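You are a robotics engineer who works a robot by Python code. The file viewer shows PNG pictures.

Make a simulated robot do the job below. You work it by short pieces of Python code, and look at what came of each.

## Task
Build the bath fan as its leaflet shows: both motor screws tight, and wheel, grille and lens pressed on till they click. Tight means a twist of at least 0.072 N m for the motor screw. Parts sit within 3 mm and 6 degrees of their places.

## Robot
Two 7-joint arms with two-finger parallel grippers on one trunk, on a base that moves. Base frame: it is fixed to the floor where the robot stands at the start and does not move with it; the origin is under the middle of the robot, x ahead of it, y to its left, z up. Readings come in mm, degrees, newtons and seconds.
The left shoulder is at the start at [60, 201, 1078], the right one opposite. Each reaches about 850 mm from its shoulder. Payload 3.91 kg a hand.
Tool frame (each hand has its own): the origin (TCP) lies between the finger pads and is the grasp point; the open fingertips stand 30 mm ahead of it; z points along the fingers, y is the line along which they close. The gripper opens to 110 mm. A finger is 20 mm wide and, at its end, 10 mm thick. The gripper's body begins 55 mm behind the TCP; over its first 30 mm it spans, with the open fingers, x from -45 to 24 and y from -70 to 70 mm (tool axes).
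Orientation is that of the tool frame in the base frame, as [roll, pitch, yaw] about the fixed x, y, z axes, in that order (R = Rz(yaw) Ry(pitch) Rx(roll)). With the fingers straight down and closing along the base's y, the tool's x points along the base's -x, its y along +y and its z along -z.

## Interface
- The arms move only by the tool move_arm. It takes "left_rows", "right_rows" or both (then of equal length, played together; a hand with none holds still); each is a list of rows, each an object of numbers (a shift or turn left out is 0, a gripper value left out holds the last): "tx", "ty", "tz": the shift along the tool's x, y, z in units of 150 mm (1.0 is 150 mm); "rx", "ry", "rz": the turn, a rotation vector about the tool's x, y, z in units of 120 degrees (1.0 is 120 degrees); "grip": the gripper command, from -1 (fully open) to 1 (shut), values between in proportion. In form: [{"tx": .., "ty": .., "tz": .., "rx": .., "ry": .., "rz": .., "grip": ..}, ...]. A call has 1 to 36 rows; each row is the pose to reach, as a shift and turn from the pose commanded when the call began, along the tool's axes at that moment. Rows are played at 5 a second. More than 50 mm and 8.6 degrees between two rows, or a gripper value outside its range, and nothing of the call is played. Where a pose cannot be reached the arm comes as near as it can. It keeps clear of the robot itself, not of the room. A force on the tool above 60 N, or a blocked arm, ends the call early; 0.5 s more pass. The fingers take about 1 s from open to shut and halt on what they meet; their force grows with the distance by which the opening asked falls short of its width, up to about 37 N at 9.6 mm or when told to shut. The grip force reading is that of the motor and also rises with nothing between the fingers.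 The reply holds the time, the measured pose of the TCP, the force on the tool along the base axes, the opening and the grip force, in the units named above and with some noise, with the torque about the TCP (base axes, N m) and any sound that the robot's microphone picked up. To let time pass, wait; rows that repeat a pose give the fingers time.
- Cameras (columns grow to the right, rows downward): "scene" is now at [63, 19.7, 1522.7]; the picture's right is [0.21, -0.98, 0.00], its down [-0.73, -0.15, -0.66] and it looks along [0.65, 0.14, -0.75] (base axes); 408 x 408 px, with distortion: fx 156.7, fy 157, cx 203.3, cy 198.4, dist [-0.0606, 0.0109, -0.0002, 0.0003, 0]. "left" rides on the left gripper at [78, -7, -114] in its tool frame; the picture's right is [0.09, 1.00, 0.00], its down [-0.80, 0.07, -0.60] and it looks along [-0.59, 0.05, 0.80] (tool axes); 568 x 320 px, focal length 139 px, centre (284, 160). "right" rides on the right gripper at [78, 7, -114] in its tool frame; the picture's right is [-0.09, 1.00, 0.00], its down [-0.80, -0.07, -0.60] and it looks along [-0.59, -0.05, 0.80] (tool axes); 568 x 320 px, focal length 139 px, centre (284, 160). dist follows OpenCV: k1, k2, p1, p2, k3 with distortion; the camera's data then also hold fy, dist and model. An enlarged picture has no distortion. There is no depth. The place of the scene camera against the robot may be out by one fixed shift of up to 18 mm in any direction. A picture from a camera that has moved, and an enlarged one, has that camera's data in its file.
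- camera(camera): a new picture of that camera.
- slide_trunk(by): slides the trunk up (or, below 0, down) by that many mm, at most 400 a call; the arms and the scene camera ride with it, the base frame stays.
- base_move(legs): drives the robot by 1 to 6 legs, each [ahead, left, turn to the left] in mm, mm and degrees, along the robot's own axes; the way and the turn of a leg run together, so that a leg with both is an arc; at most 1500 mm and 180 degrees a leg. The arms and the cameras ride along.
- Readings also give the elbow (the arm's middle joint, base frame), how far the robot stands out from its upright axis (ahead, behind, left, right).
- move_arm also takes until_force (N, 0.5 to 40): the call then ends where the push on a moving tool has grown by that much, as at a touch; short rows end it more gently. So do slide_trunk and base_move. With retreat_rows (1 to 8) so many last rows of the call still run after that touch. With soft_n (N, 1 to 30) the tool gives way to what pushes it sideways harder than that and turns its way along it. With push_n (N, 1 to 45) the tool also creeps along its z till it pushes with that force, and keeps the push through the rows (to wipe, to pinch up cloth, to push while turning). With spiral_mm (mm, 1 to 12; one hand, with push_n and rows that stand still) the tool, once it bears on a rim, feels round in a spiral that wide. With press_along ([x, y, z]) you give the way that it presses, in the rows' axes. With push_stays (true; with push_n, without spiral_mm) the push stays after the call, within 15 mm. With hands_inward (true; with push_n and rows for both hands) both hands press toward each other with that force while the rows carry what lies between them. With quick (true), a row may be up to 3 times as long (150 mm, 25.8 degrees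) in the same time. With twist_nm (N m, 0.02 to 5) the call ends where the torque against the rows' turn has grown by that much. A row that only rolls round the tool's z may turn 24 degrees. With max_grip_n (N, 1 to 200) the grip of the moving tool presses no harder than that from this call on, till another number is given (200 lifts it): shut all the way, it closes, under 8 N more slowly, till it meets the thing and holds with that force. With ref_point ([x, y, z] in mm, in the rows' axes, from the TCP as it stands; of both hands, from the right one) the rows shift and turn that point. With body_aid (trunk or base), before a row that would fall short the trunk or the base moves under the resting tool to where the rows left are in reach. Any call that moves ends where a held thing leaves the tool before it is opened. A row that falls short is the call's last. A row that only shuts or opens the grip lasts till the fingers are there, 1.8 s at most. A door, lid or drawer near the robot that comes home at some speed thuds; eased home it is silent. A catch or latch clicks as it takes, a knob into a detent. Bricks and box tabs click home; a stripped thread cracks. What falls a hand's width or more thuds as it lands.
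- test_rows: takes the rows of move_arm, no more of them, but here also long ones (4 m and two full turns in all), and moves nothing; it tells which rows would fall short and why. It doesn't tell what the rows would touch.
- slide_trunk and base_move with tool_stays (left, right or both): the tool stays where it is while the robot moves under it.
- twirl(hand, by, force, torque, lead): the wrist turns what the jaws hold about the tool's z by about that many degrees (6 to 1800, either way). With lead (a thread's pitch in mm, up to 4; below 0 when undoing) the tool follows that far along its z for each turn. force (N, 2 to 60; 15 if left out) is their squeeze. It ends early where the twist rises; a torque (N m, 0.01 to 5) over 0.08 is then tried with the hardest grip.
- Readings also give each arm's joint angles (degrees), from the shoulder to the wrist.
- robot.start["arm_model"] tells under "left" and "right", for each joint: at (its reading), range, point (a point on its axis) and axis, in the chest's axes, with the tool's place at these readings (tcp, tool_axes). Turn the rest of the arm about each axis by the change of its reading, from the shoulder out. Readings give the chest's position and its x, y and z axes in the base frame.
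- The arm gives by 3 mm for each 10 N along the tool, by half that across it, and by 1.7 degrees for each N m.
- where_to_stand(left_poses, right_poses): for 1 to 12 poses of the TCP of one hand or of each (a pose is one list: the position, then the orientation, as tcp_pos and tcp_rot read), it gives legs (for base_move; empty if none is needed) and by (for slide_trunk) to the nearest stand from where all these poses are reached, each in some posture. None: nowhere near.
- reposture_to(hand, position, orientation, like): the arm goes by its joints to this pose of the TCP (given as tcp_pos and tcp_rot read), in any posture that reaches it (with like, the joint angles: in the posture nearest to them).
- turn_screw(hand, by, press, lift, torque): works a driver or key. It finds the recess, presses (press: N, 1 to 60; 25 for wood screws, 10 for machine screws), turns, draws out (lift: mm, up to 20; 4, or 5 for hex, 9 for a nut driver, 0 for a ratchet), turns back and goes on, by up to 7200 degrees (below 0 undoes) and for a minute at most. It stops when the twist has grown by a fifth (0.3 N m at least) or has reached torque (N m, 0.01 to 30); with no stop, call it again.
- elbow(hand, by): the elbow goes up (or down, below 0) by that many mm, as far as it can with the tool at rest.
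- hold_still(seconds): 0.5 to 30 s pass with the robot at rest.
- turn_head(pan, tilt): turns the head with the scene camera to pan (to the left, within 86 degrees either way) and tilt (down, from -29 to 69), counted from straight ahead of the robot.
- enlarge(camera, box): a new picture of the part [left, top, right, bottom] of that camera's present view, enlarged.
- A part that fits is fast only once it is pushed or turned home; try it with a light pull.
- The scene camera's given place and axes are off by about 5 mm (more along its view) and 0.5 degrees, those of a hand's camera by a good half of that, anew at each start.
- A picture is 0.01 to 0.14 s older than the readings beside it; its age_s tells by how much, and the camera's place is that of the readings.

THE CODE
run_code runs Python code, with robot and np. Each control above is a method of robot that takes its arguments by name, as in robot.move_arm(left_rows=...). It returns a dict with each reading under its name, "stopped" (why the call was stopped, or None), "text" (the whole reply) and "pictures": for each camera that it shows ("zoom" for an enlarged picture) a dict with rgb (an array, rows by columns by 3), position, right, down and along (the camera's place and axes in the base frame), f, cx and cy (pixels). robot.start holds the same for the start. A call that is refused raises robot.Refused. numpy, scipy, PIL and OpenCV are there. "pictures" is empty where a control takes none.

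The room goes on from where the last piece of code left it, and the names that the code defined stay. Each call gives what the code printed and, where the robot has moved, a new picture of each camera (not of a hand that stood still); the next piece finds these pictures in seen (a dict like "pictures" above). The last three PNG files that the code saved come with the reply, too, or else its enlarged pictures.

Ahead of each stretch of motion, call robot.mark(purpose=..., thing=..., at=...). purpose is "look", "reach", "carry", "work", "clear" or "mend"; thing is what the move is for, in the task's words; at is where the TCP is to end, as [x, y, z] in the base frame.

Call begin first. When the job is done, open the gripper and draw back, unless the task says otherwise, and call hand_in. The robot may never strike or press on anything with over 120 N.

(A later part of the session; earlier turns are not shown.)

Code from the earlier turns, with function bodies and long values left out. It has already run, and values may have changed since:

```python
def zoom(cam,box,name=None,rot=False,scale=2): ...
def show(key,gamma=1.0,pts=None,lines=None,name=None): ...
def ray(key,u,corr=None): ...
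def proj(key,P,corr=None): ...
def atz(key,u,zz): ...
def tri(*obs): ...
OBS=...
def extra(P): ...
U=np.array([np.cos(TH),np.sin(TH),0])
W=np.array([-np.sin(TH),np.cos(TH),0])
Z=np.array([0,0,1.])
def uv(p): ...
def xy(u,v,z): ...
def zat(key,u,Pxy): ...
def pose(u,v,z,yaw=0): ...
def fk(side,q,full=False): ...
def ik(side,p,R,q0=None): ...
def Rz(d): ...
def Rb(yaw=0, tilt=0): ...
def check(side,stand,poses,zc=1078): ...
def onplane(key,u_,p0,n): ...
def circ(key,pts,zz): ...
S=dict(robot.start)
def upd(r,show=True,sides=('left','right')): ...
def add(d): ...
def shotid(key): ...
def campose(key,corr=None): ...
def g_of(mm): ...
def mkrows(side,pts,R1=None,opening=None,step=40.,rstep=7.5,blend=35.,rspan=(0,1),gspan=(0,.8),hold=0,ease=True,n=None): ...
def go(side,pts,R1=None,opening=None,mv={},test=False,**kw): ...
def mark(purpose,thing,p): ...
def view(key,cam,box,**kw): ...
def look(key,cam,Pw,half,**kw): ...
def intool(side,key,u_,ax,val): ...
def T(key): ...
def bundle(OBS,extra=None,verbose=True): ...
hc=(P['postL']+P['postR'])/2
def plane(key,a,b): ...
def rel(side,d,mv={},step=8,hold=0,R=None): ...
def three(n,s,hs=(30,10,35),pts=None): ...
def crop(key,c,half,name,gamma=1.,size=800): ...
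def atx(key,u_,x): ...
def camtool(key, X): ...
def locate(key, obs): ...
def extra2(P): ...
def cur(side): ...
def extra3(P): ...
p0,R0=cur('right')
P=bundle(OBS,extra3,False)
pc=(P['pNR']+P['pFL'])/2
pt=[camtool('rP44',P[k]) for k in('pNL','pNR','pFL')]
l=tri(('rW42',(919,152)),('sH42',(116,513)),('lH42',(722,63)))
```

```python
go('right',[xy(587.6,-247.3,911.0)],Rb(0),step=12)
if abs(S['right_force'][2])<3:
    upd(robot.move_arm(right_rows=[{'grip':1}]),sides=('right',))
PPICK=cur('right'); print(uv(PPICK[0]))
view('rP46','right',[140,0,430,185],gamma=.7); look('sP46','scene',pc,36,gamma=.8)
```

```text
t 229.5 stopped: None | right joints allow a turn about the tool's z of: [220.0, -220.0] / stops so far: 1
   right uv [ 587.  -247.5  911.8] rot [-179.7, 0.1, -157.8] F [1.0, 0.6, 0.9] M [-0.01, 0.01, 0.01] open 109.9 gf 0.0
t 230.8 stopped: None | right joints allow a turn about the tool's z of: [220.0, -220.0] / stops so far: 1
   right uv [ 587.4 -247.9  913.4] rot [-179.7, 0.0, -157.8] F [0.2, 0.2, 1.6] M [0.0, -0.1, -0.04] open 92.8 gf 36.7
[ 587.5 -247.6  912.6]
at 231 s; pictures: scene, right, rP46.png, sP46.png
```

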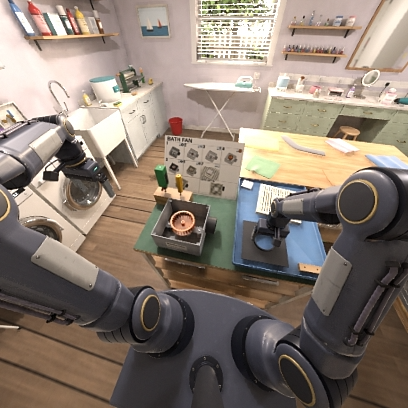

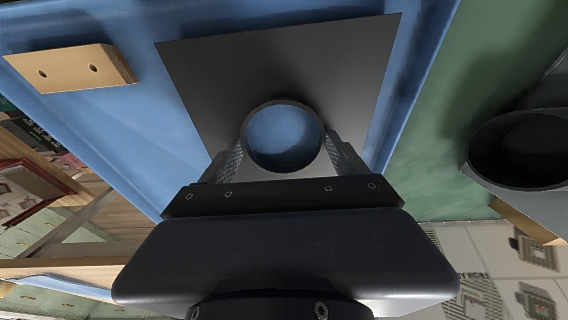

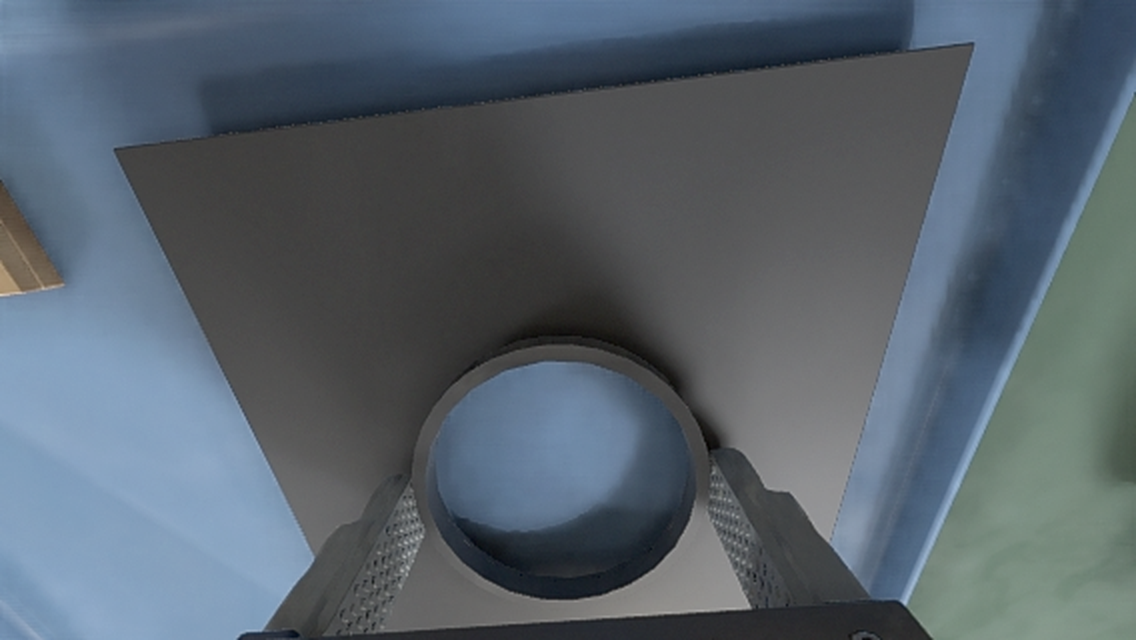

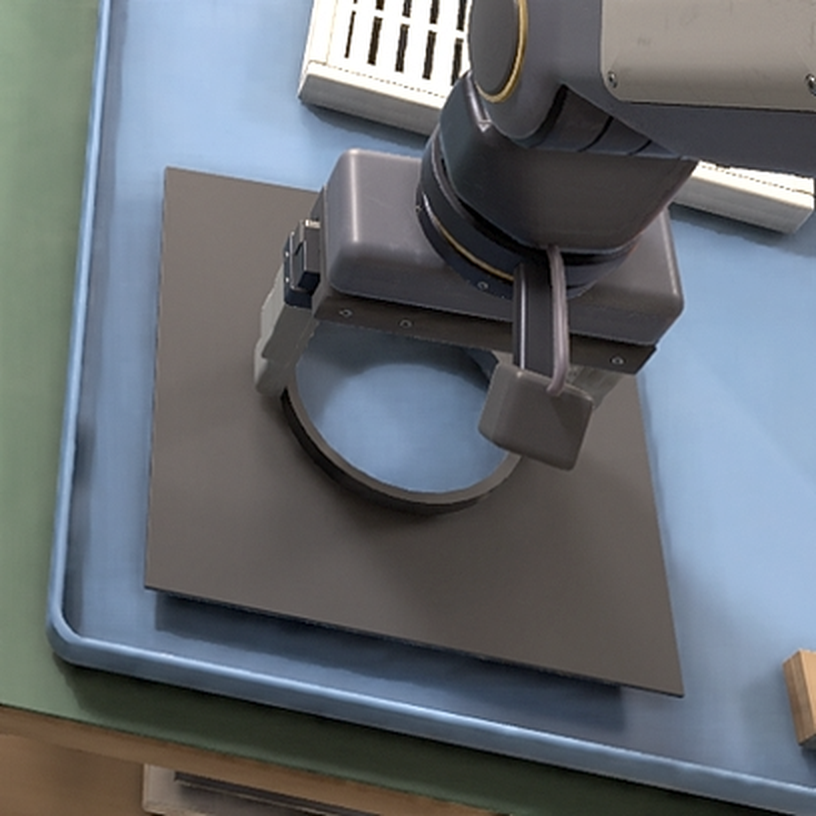

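```python
HC=(P['NNL']+P['NNR']+P['NFR']+P['NFL'])/4
e=uv(P['NNL']-P['NNR']+P['NFL']-P['NFR']); f=uv(P['NFL']-P['NNL']+P['NFR']-P['NNR']); s_=uv(P['NsL']-P['NsR'])
hy=[np.degrees(np.arctan2(-e[0],e[1])),np.degrees(np.arctan2(f[1],f[0])),np.degrees(np.arctan2(-s_[0],s_[1]))]; print(uv(HC),hy); HY=np.mean(hy)
p0,R0=cur('right')
mark('carry','inlet plate',[HC[0],HC[1],991])
go('right',[[p0[0],p0[1],1045],[HC[0],HC[1],1045],[HC[0],HC[1],1016]],Rz(HY)@R0,step=32,blend=55,hold=1)
view('rP47','right',[140,0,430,185],gamma=.7); look('sH47','scene',hc+[0,0,30],38); look('sP47','scene',pc,36,gamma=.8)
```

```text
[574.9 114.5 964.5] [np.float64(-1.0729990520792243), np.float64(-1.333366369610969), np.float64(-1.3224971216832586)]
t 235.0 stopped: None | right joints allow a turn about the tool's z of: [150.0, -250.0] / stops so far: 1
   right uv [ 574.4  115.9 1016.7] rot [-180.0, -0.1, -159.0] F [-0.8, -0.1, -2.0] M [0.01, -0.02, 0.01] open 92.8 gf 37.0
at 235 s; pictures: scene, right, rP47.png, sH47.png, sP47.png
```

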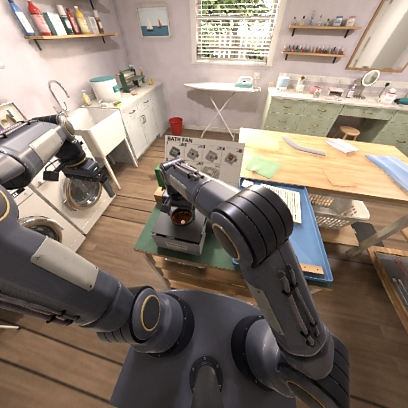

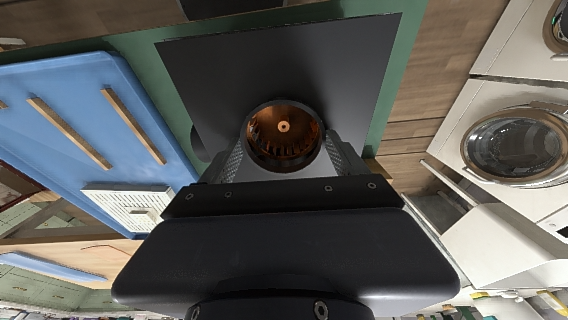

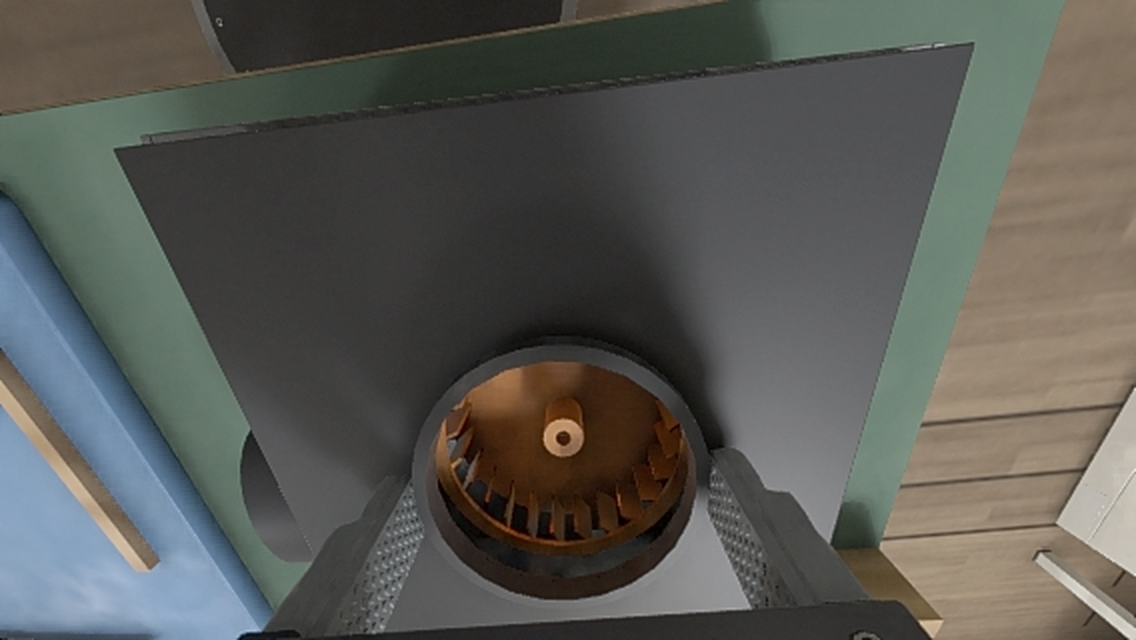

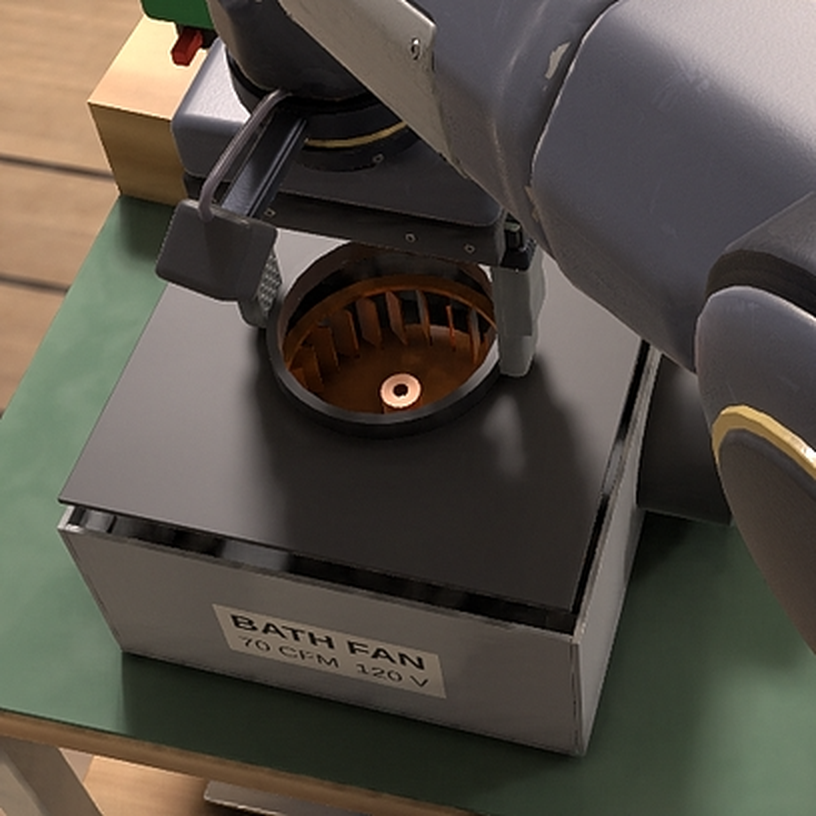

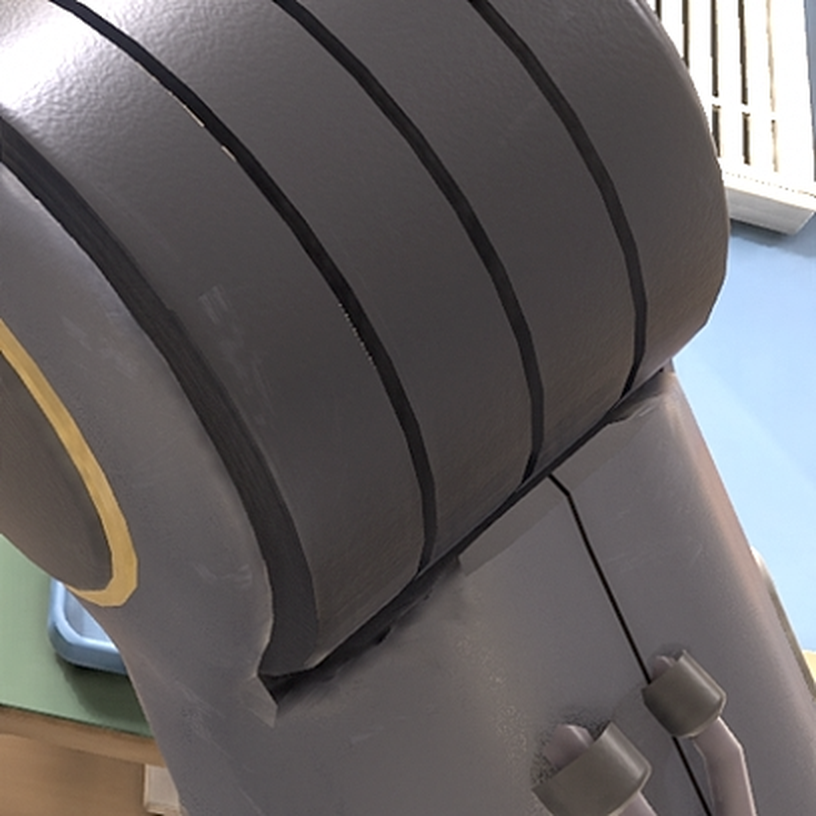

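```python
view('rC48a','right',[140,20,200,60],gamma=.6); view('rC48b','right',[365,0,425,40],gamma=.6); look('lH48','left',HC,100,gamma=.8)
```

```text
at 235 s; pictures: rC48a.png, rC48b.png, lH48.png
```

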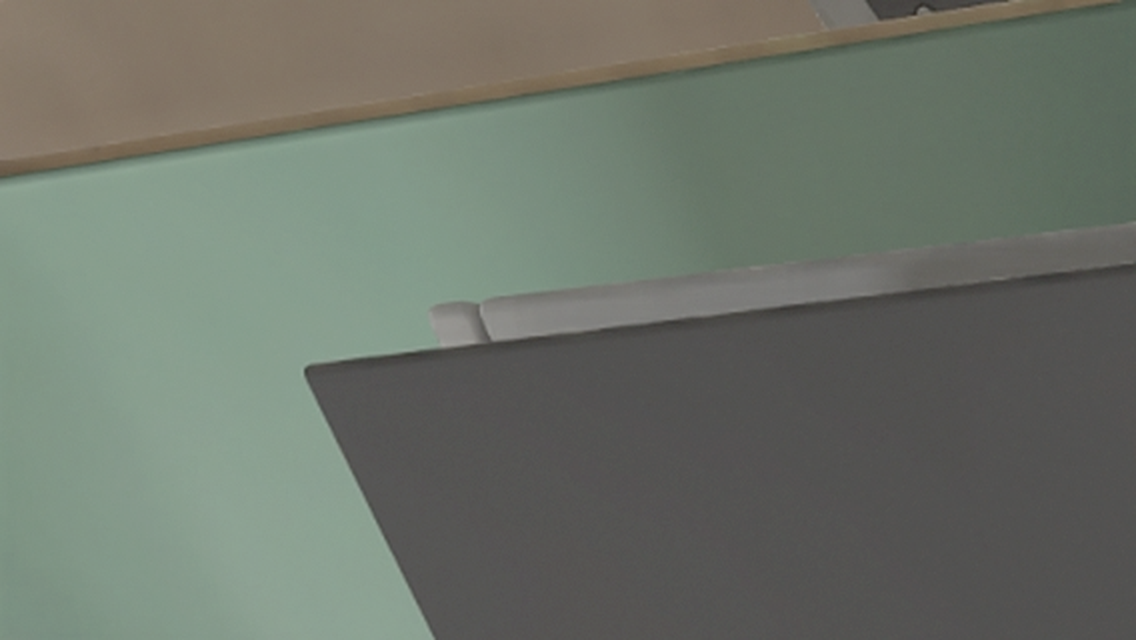

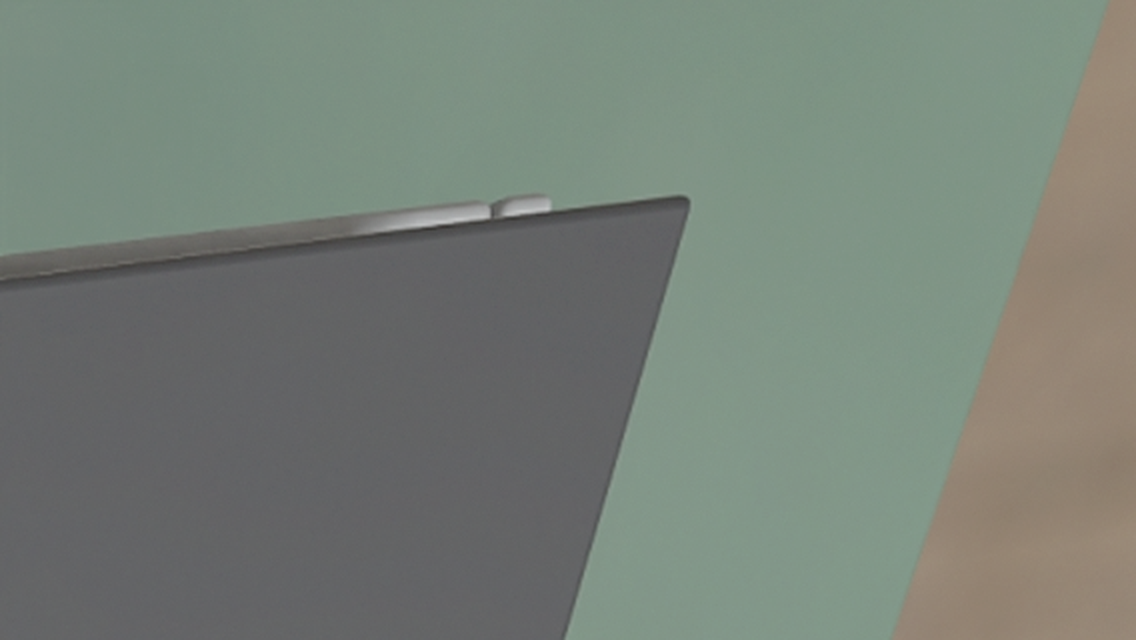

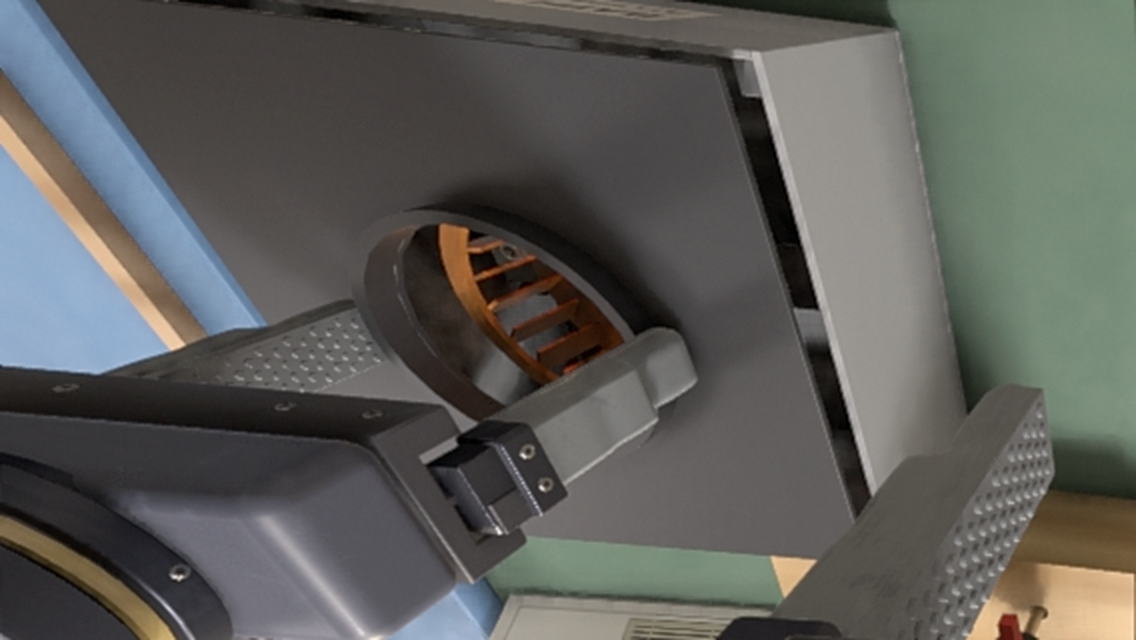

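```python
def edge(a,b,length):
    # two corners on one level, a known distance apart
    from scipy.optimize import brentq
    zz=brentq(lambda z:np.linalg.norm(atz(*a,z)-atz(*b,z))-length,800,1040)
    A,B=atz(*a,zz),atz(*b,zz); e=uv(B-A); yaw=np.degrees(np.arctan2(-e[0],e[1]))
    return (A+B)/2+Rz(yaw)@U*length/2,yaw
cp,yp=edge(('rC48a',(302,368)),('rC48b',(692,195)),191.8); ch,yh=edge(('rC48a',(427,304)),('rC48b',(553,193)),199.6)
print(uv(cp),yp,uv(ch),yh,uv(ch-cp),yh-yp)
print('hub',uv(atz('rP47',(563.5,438),ch[2]-21.2)))
print('collar',uv(circ('rP47',[(426,480),(560,361),(697,478),(565,600)],cp[2]+11.5)[0]))
print(uv(tri(('rC48b',(692,195)),('sH47',(56,499)),('lH48',(718,68)))[0]),uv(tri(('rC48b',(553,193)),('sH47',(57,529)),('lH48',(759,51)))[0]))
print(uv(tri(('rC48a',(302,368)),('sH47',(571,611)))[0]),uv(tri(('rC48a',(427,304)),('sH47',(579,644)))[0]))
```

```text
[575.2 116.8 981.5] -0.8971637054467332 [575.3 116.  963.7] -1.2561929446730669 [  0.2  -0.8 -17.8] -0.3590292392263337
hub [575.  117.  942.5]
collar [574.7 116.7 993. ]
[480.9 214.  981.6] [477.7 217.3 963.9]
[477.7  20.8 979.5] [473.6  17.6 962.9]
at 235 s; pictures: none, as the robot has not moved
```

```python
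p0,R0=cur('right'); q=p0+0.1*U-0.8*W-8*Z
go('right',[q,[q[0],q[1],986]],Rz(-0.36)@R0,step=4,blend=2,ease=False,rspan=(0,.25),mv=dict(until_force=4))
view('rP49','right',[110,0,450,185],gamma=.7); look('sH49','scene',hc+[0,0,30],38)
```

```text
t 236.7 stopped: stopped in row 6 (right hand): the force on the tool changed by as much as was asked; the commanded pose now lies on the row's line, as far along as the tool got | right joints allow a turn about the tool's z of: [150.0, -250.0] / stops so far: 1 / stopped in row 6 (right hand): the force on the tool changed by as much as was asked; the commanded pose now lies on the row's line, as far along as the tool got
   right uv [ 576.1  113.6 1002.7] rot [-179.5, -0.3, -159.4] F [-0.1, 0.8, -0.2] M [-0.07, 0.01, 0.01] open 92.8 gf 36.8
at 237 s; pictures: scene, right, rP49.png, sH49.png
```

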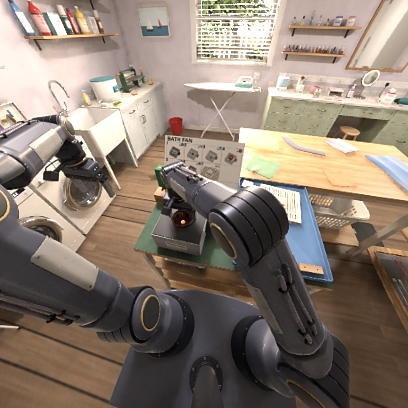

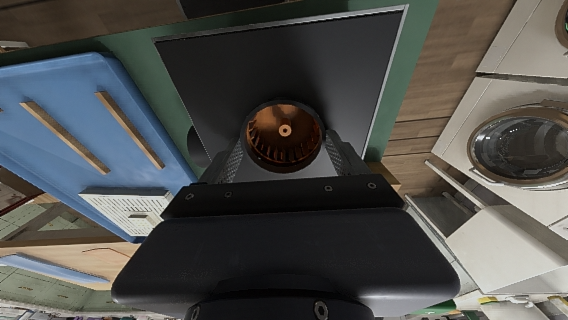

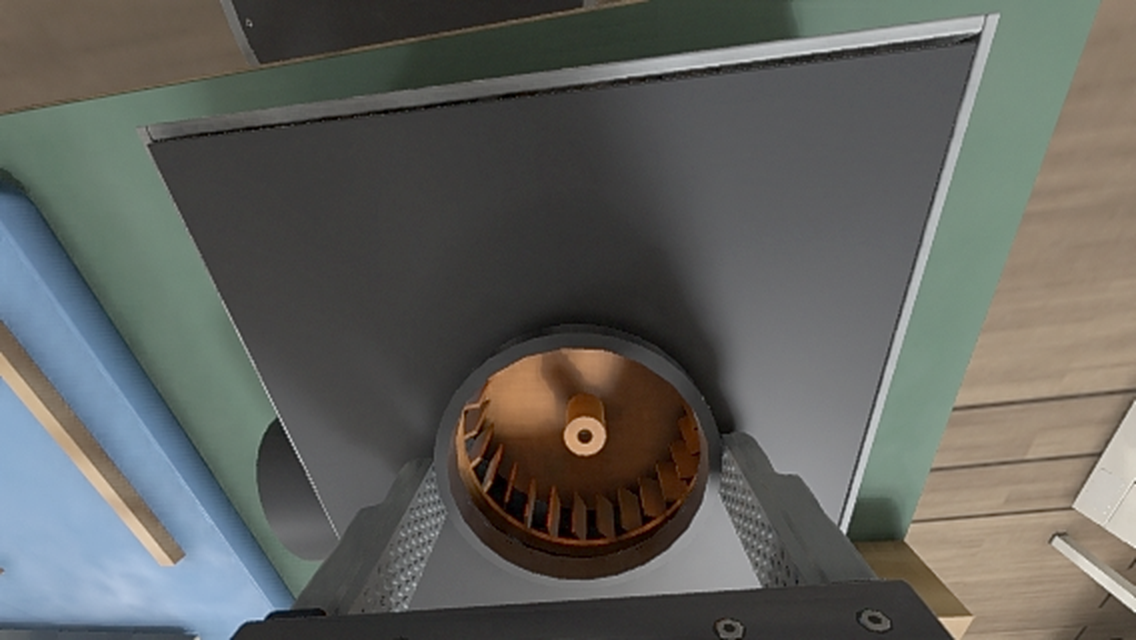

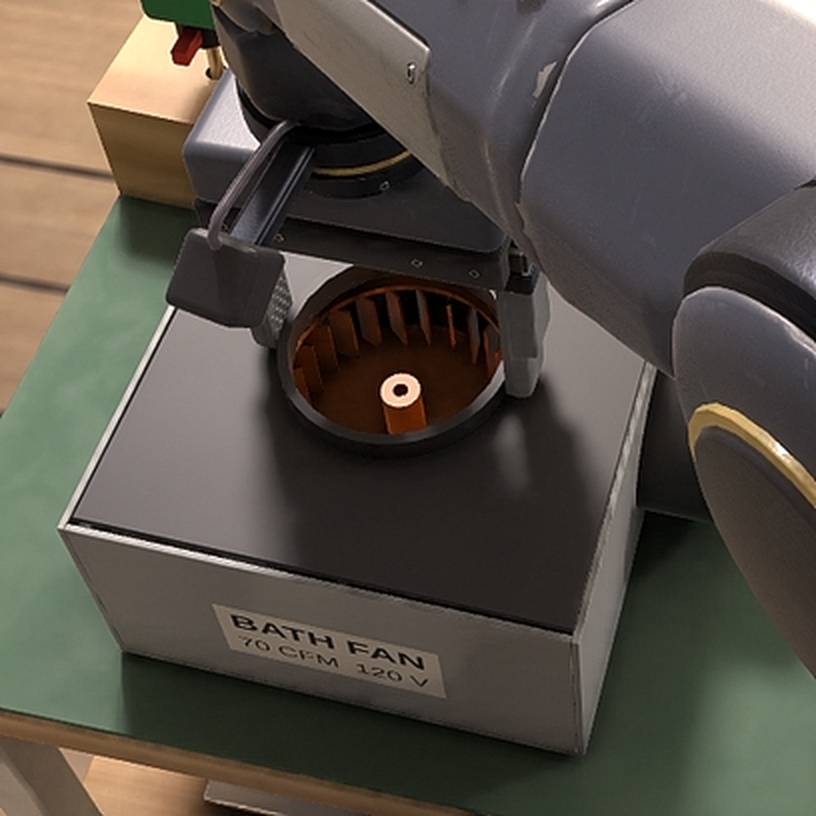

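```python
view('rC50a','right',[135,20,195,60],gamma=.6); view('rC50b','right',[365,0,425,40],gamma=.6); look('lH50','left',HC+20*U,110,gamma=.7)
```

```text
at 237 s; pictures: rC50a.png, rC50b.png, lH50.png
```

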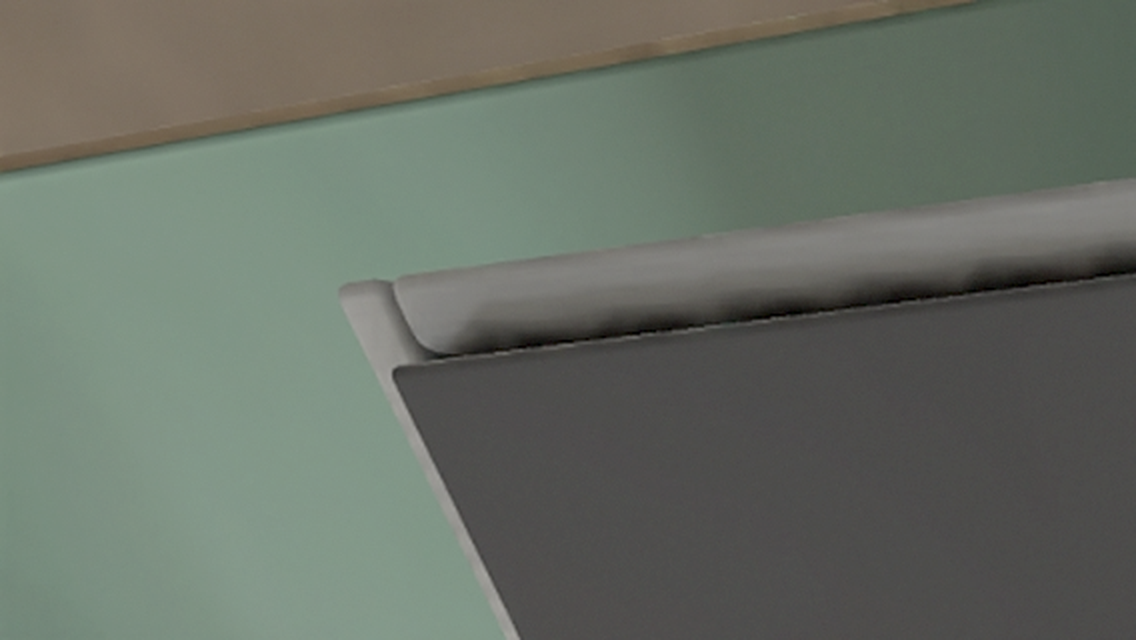

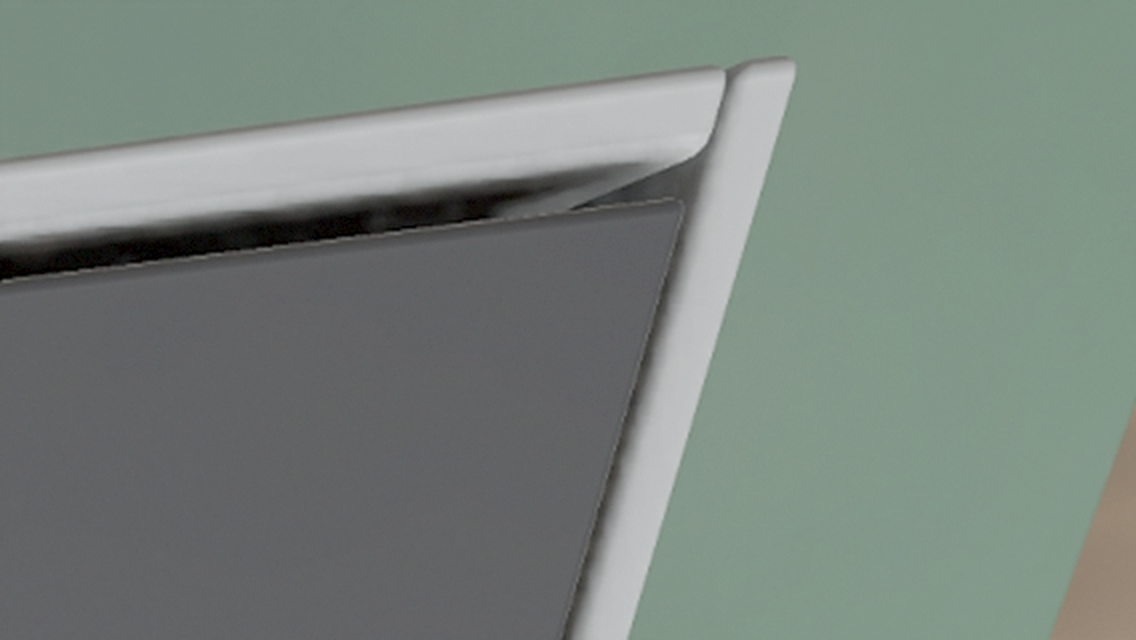

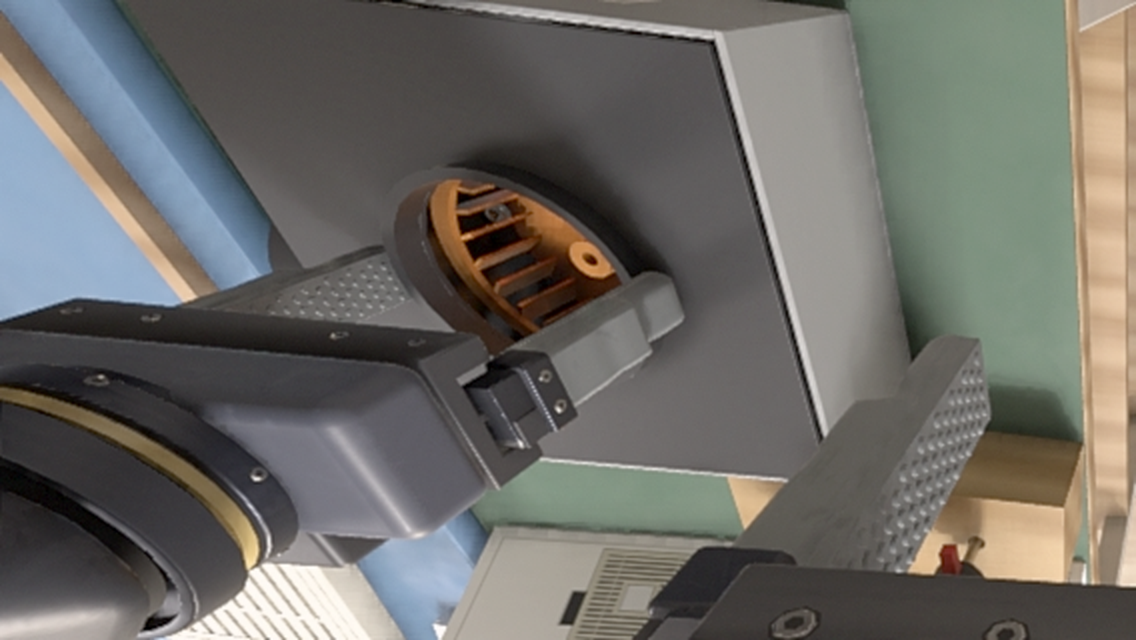

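```python
cp,yp=edge(('rC50a',(389,368)),('rC50b',(686,197)),191.8); ch,yh=edge(('rC50a',(336,284)),('rC50b',(798,55)),199.6)
print(uv(cp),yp,uv(ch),yh,uv(ch-cp),yh-yp)
p0,R0=cur('right'); d=ch-cp; q=p0+np.array([d[0],d[1],0.3])
R1=Rz(yh-yp)@R0
rows=mkrows('right',[q],R1,n=1,hold=1)
last=rows[-1]
rows+=[dict(last,tz=last['tz']+k*3/150) for k in range(1,6)]
upd(robot.move_arm(right_rows=rows,until_force=4),sides=('right',))
view('rC51a','right',[135,20,195,60],gamma=.6); view('rC51b','right',[365,0,425,40],gamma=.6); look('sH51','scene',hc+[0,0,30],38)
```

```text
[575.  113.9 965.4] -1.5930007524316863 [574.7 115.4 962.4] -1.3474749207555838 [-0.2  1.5 -3.1] 0.24552583167610242
t 238.6 stopped: stopped in row 7 (right hand): the force on the tool changed by as much as was asked; the commanded pose now lies on the row's line, as far along as the tool got | right joints allow a turn about the tool's z of: [150.0, -250.0] / stops so far: 1 / stopped in row 7 (right hand): the force on the tool changed by as much as was asked; the commanded pose now lies on the row's line, as far along as the tool got
   right uv [575.2 115.3 992. ] rot [-179.7, -0.1, -159.2] F [-1.3, -0.4, -0.4] M [-0.05, -0.07, 0.06] open 92.8 gf 36.8
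at 239 s; pictures: scene, right, rC51a.png, rC51b.png, sH51.png
```

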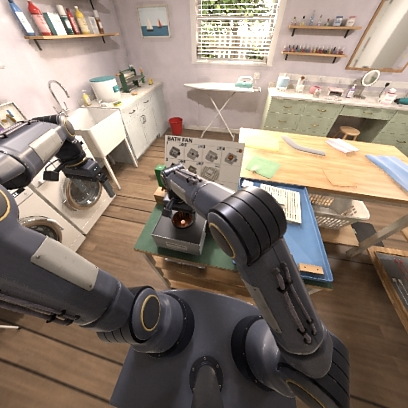

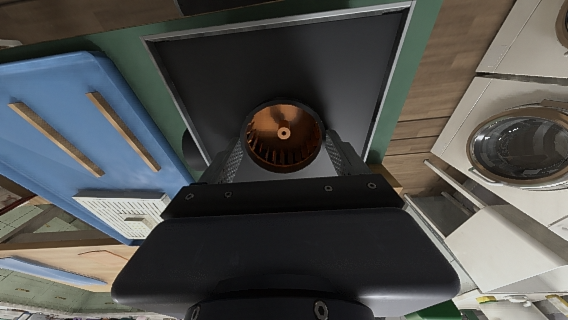

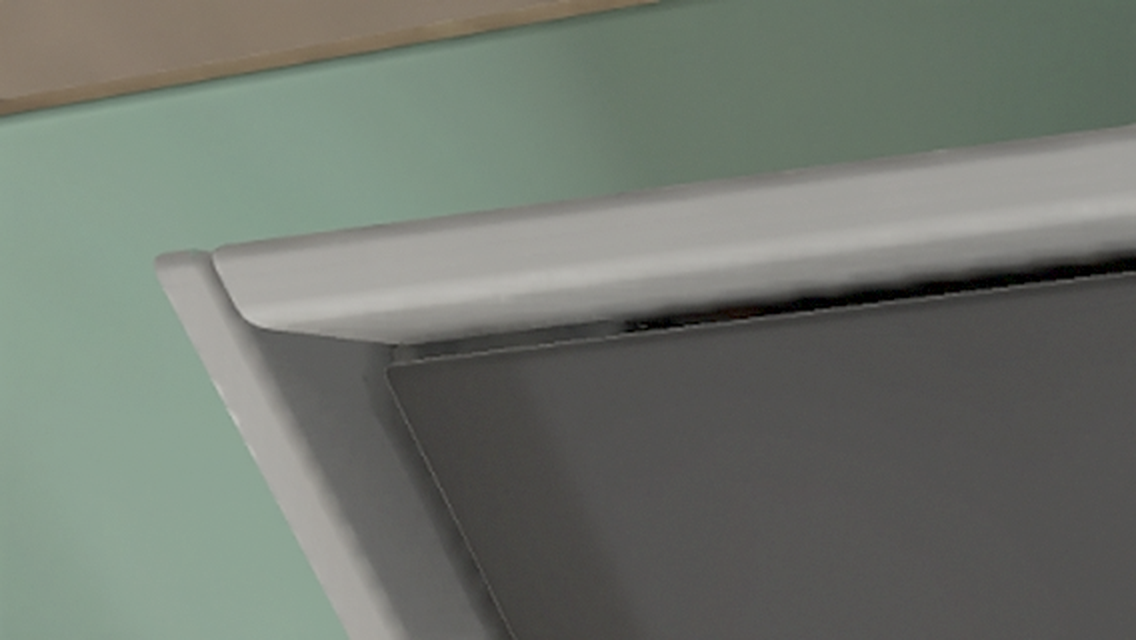

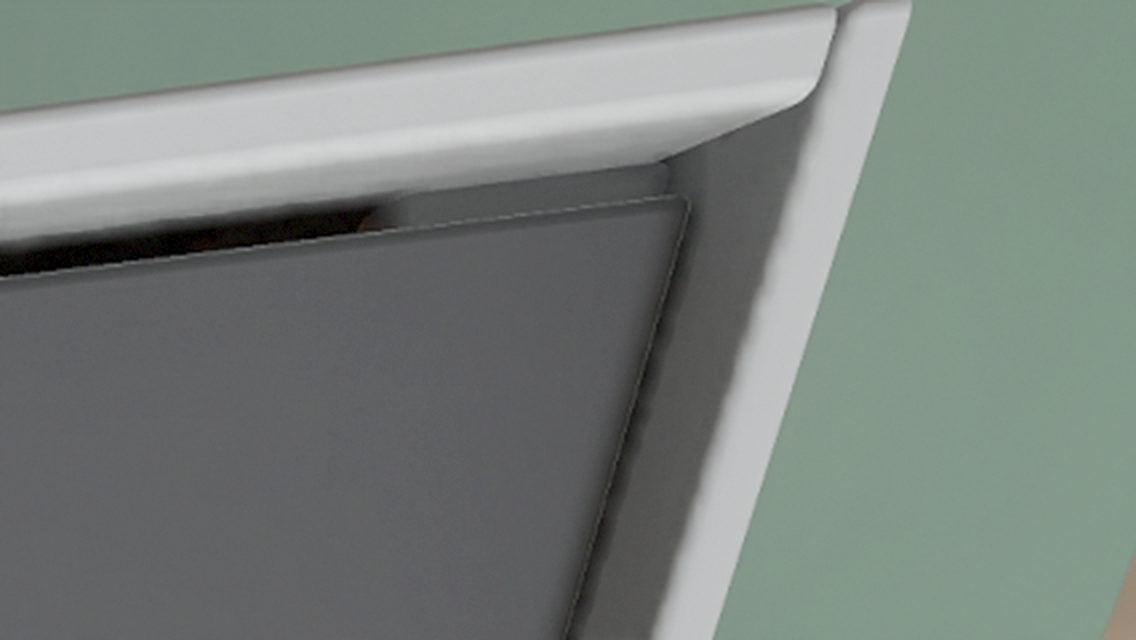

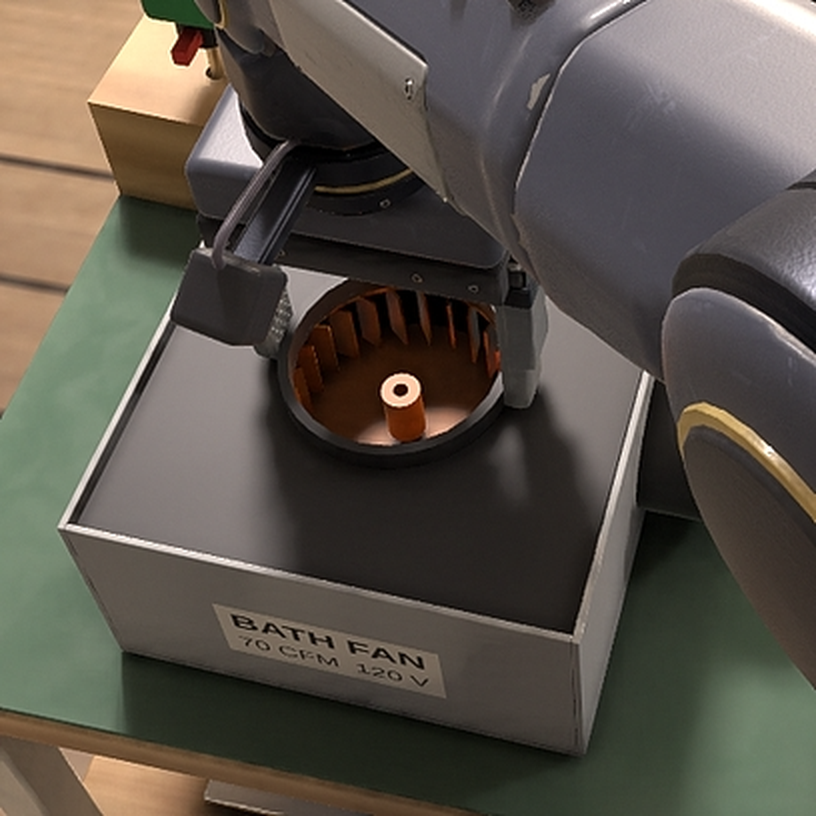

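```python
p0,R0=cur('right')
mark('clear','inlet plate',[p0[0],p0[1],1040])
upd(robot.move_arm(right_rows=[{'tz':0.3/150,'grip':-1}]),sides=('right',))
gc=P['led']; e=uv(P['padNL']-P['padNR']); GY=np.degrees(np.arctan2(-e[0],e[1])); print(uv(gc),GY)
p0,R0=cur('right')
pts=[[p0[0],p0[1],1050],xy(660,-150,1040),xy(815,-325,985),[gc[0],gc[1],955]]
go('right',pts,Rb(GY),72,gspan=(.25,1),hold=1,test=True)
mark('reach','grille',[gc[0],gc[1],918])
go('right',pts,Rb(GY),72,gspan=(.25,1),hold=1)
view('rG52','right',[140,0,430,185],gamma=1.2); look('sG52','scene',gc,32,gamma=1.5); look('sH52','scene',hc+[0,0,30],38)
```

```text
t 239.4 stopped: None | right joints allow a turn about the tool's z of: [150.0, -250.0] / stops so far: 1
   right uv [575.4 114.9 992.4] rot [-179.7, -0.2, -159.2] F [1.2, -0.2, 0.2] M [0.0, -0.01, 0.01] open 109.8 gf 0.1
[ 836.  -335.9  898.6] -7.47560736511603
18 every row is in reach
t 243.8 stopped: None | right joints allow a turn about the tool's z of: [180.0, -180.0] / stops so far: 1
   right uv [ 835.9 -336.1  955.4] rot [179.9, 0.2, -165.1] F [-0.3, -0.6, -0.2] M [-0.03, 0.01, -0.02] open 71.8 gf 0.1
at 244 s; pictures: scene, right, rG52.png, sG52.png, sH52.png
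```

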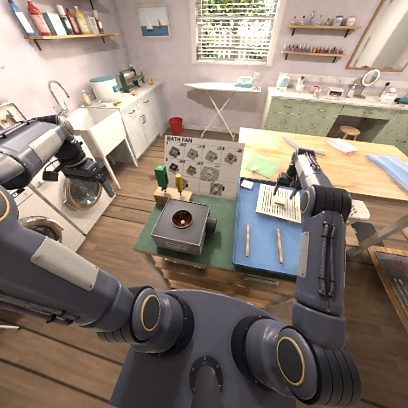

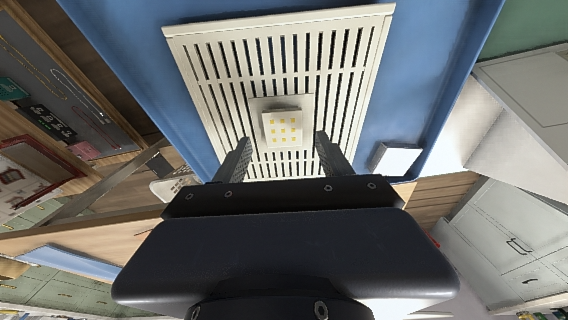

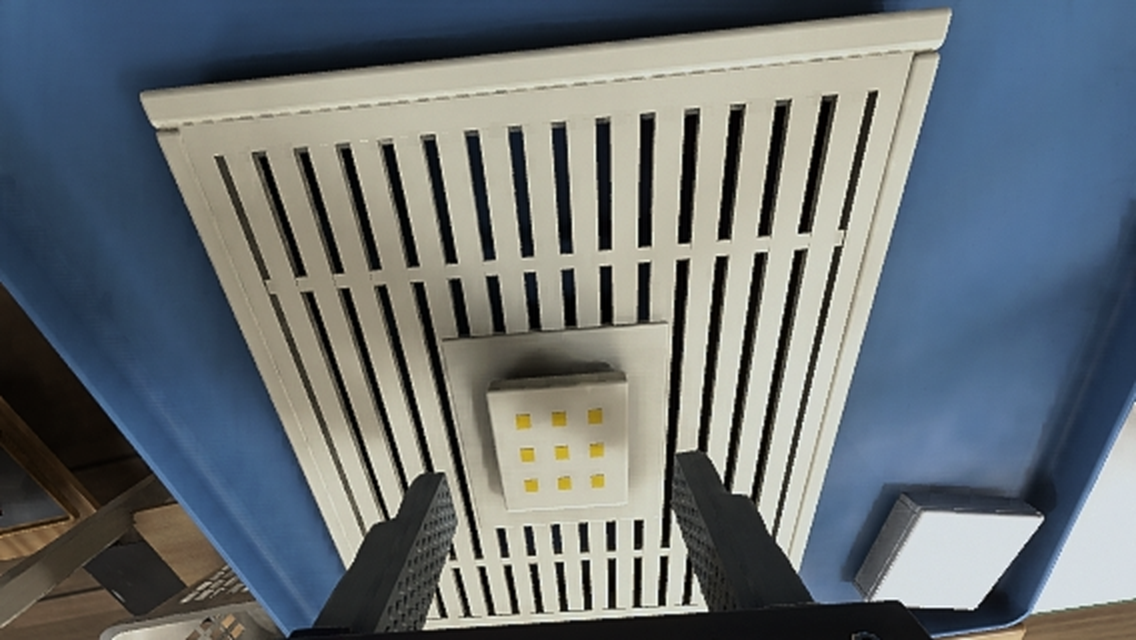

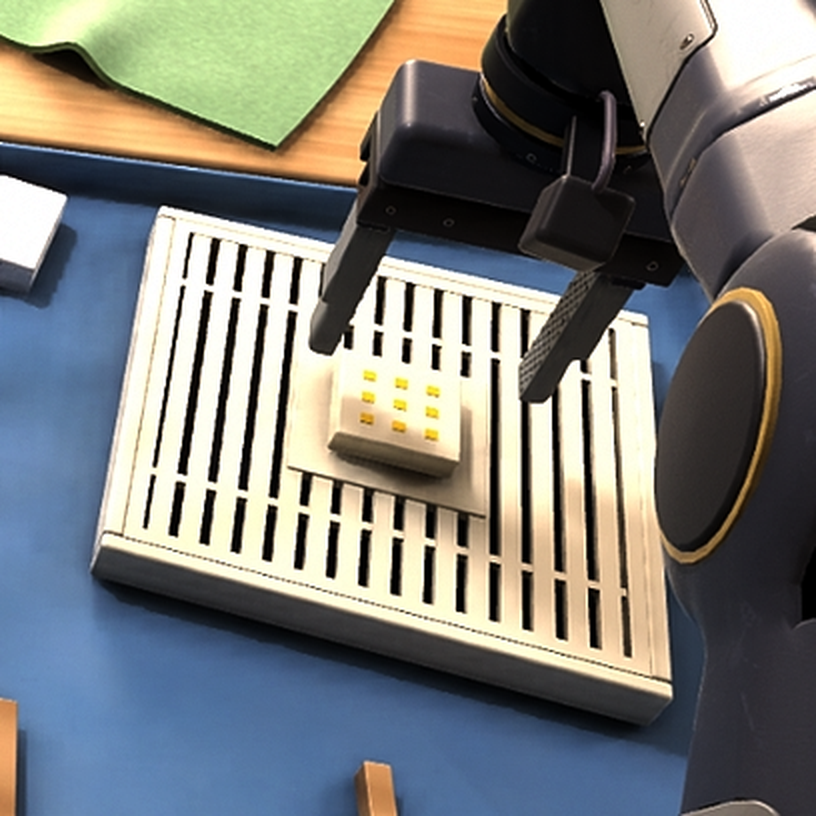

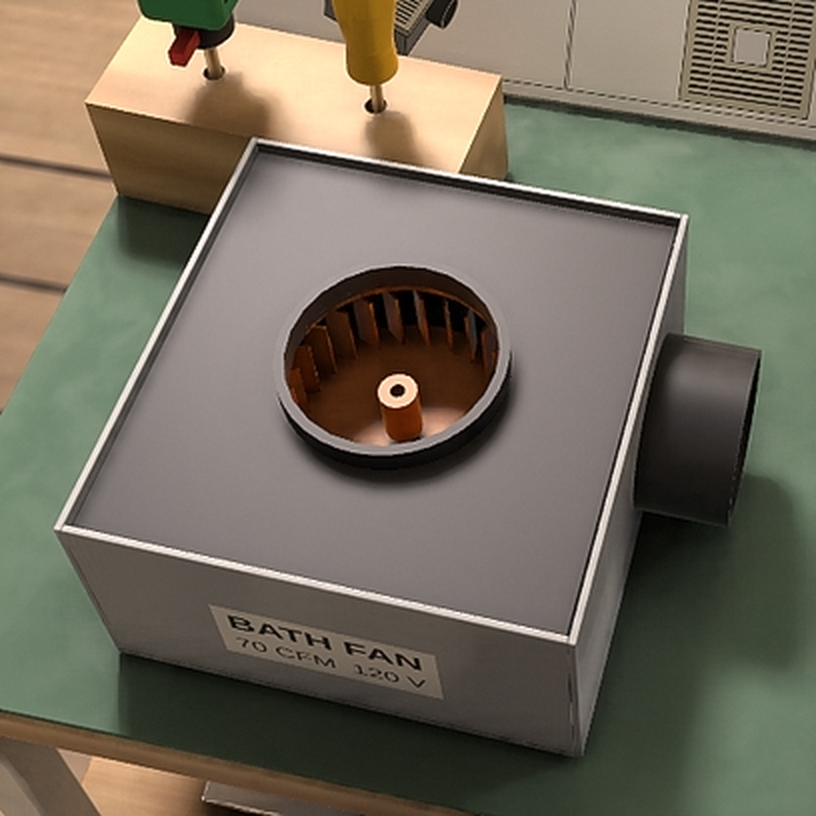

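```python
add({'led':[('rG52',(561.5,452)),('sG52',(400.5,404.5))],'padNL':[('rG52',(668,323)),('sG52',(287,466))],'padNR':[('rG52',(442,340)),('sG52',(486,516))],
'gNL':[('rG52',(952,8)),('sG52',(98,544))],'gNR':[('rG52',(138,93)),('sG52',(673,699))]})
P=bundle(OBS,extra3,False)
for k in ['led','padNL','padNR','gNL','gNR']: print(k,uv(P[k]),tri(*OBS[k])[1],camtool('rG52',P[k]))
print([atz(T('rG52'),u_,camtool('rG52',P['led'])[2]+.5) for u_ in [(486,392),(627,381),(627,503),(508,511)]])
e=uv(atz('rG52',(952,8),883)-atz('rG52',(138,93),883)); print(np.linalg.norm(e),np.degrees(np.arctan2(-e[0],e[1])))
view('rN53','right',[355,130,435,185]); look('sN53','scene',xy(940,-166,880),14,gamma=1.3)
```

```text
led [ 836.1 -335.7  898.3] [0.2, 0.2, 0.1, 0.0, 0.0, 0.2] [ 0.9 -0.  56.7]
padNL [ 802.8 -290.7  885.5] [0.3, 0.3, 0.1, 0.2, 0.1, 0.2] [39.7 40.5 69.4]
padNR [ 791.1 -368.8  886.4] [0.4, 0.6, 0.3, 0.2, 0.4] [ 41.4 -38.5  68.4]
gNL [ 744.3 -212.3  884. ] [0.5, 0.5] [107.6 110.9  70.8]
gNR [ 713.2 -427.7  885.1] [0.0, 0.0] [ 111.2 -106.8   69.5]
[array([ 25.5, -24.2,  57.2]), array([24.9, 25. , 57.2]), array([-23.8,  24.3,  57.2]), array([-23.2, -24.3,  57.2])]
219.45700102165665 -8.253638872130344
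at 244 s; pictures: rN53.png, sN53.png
```

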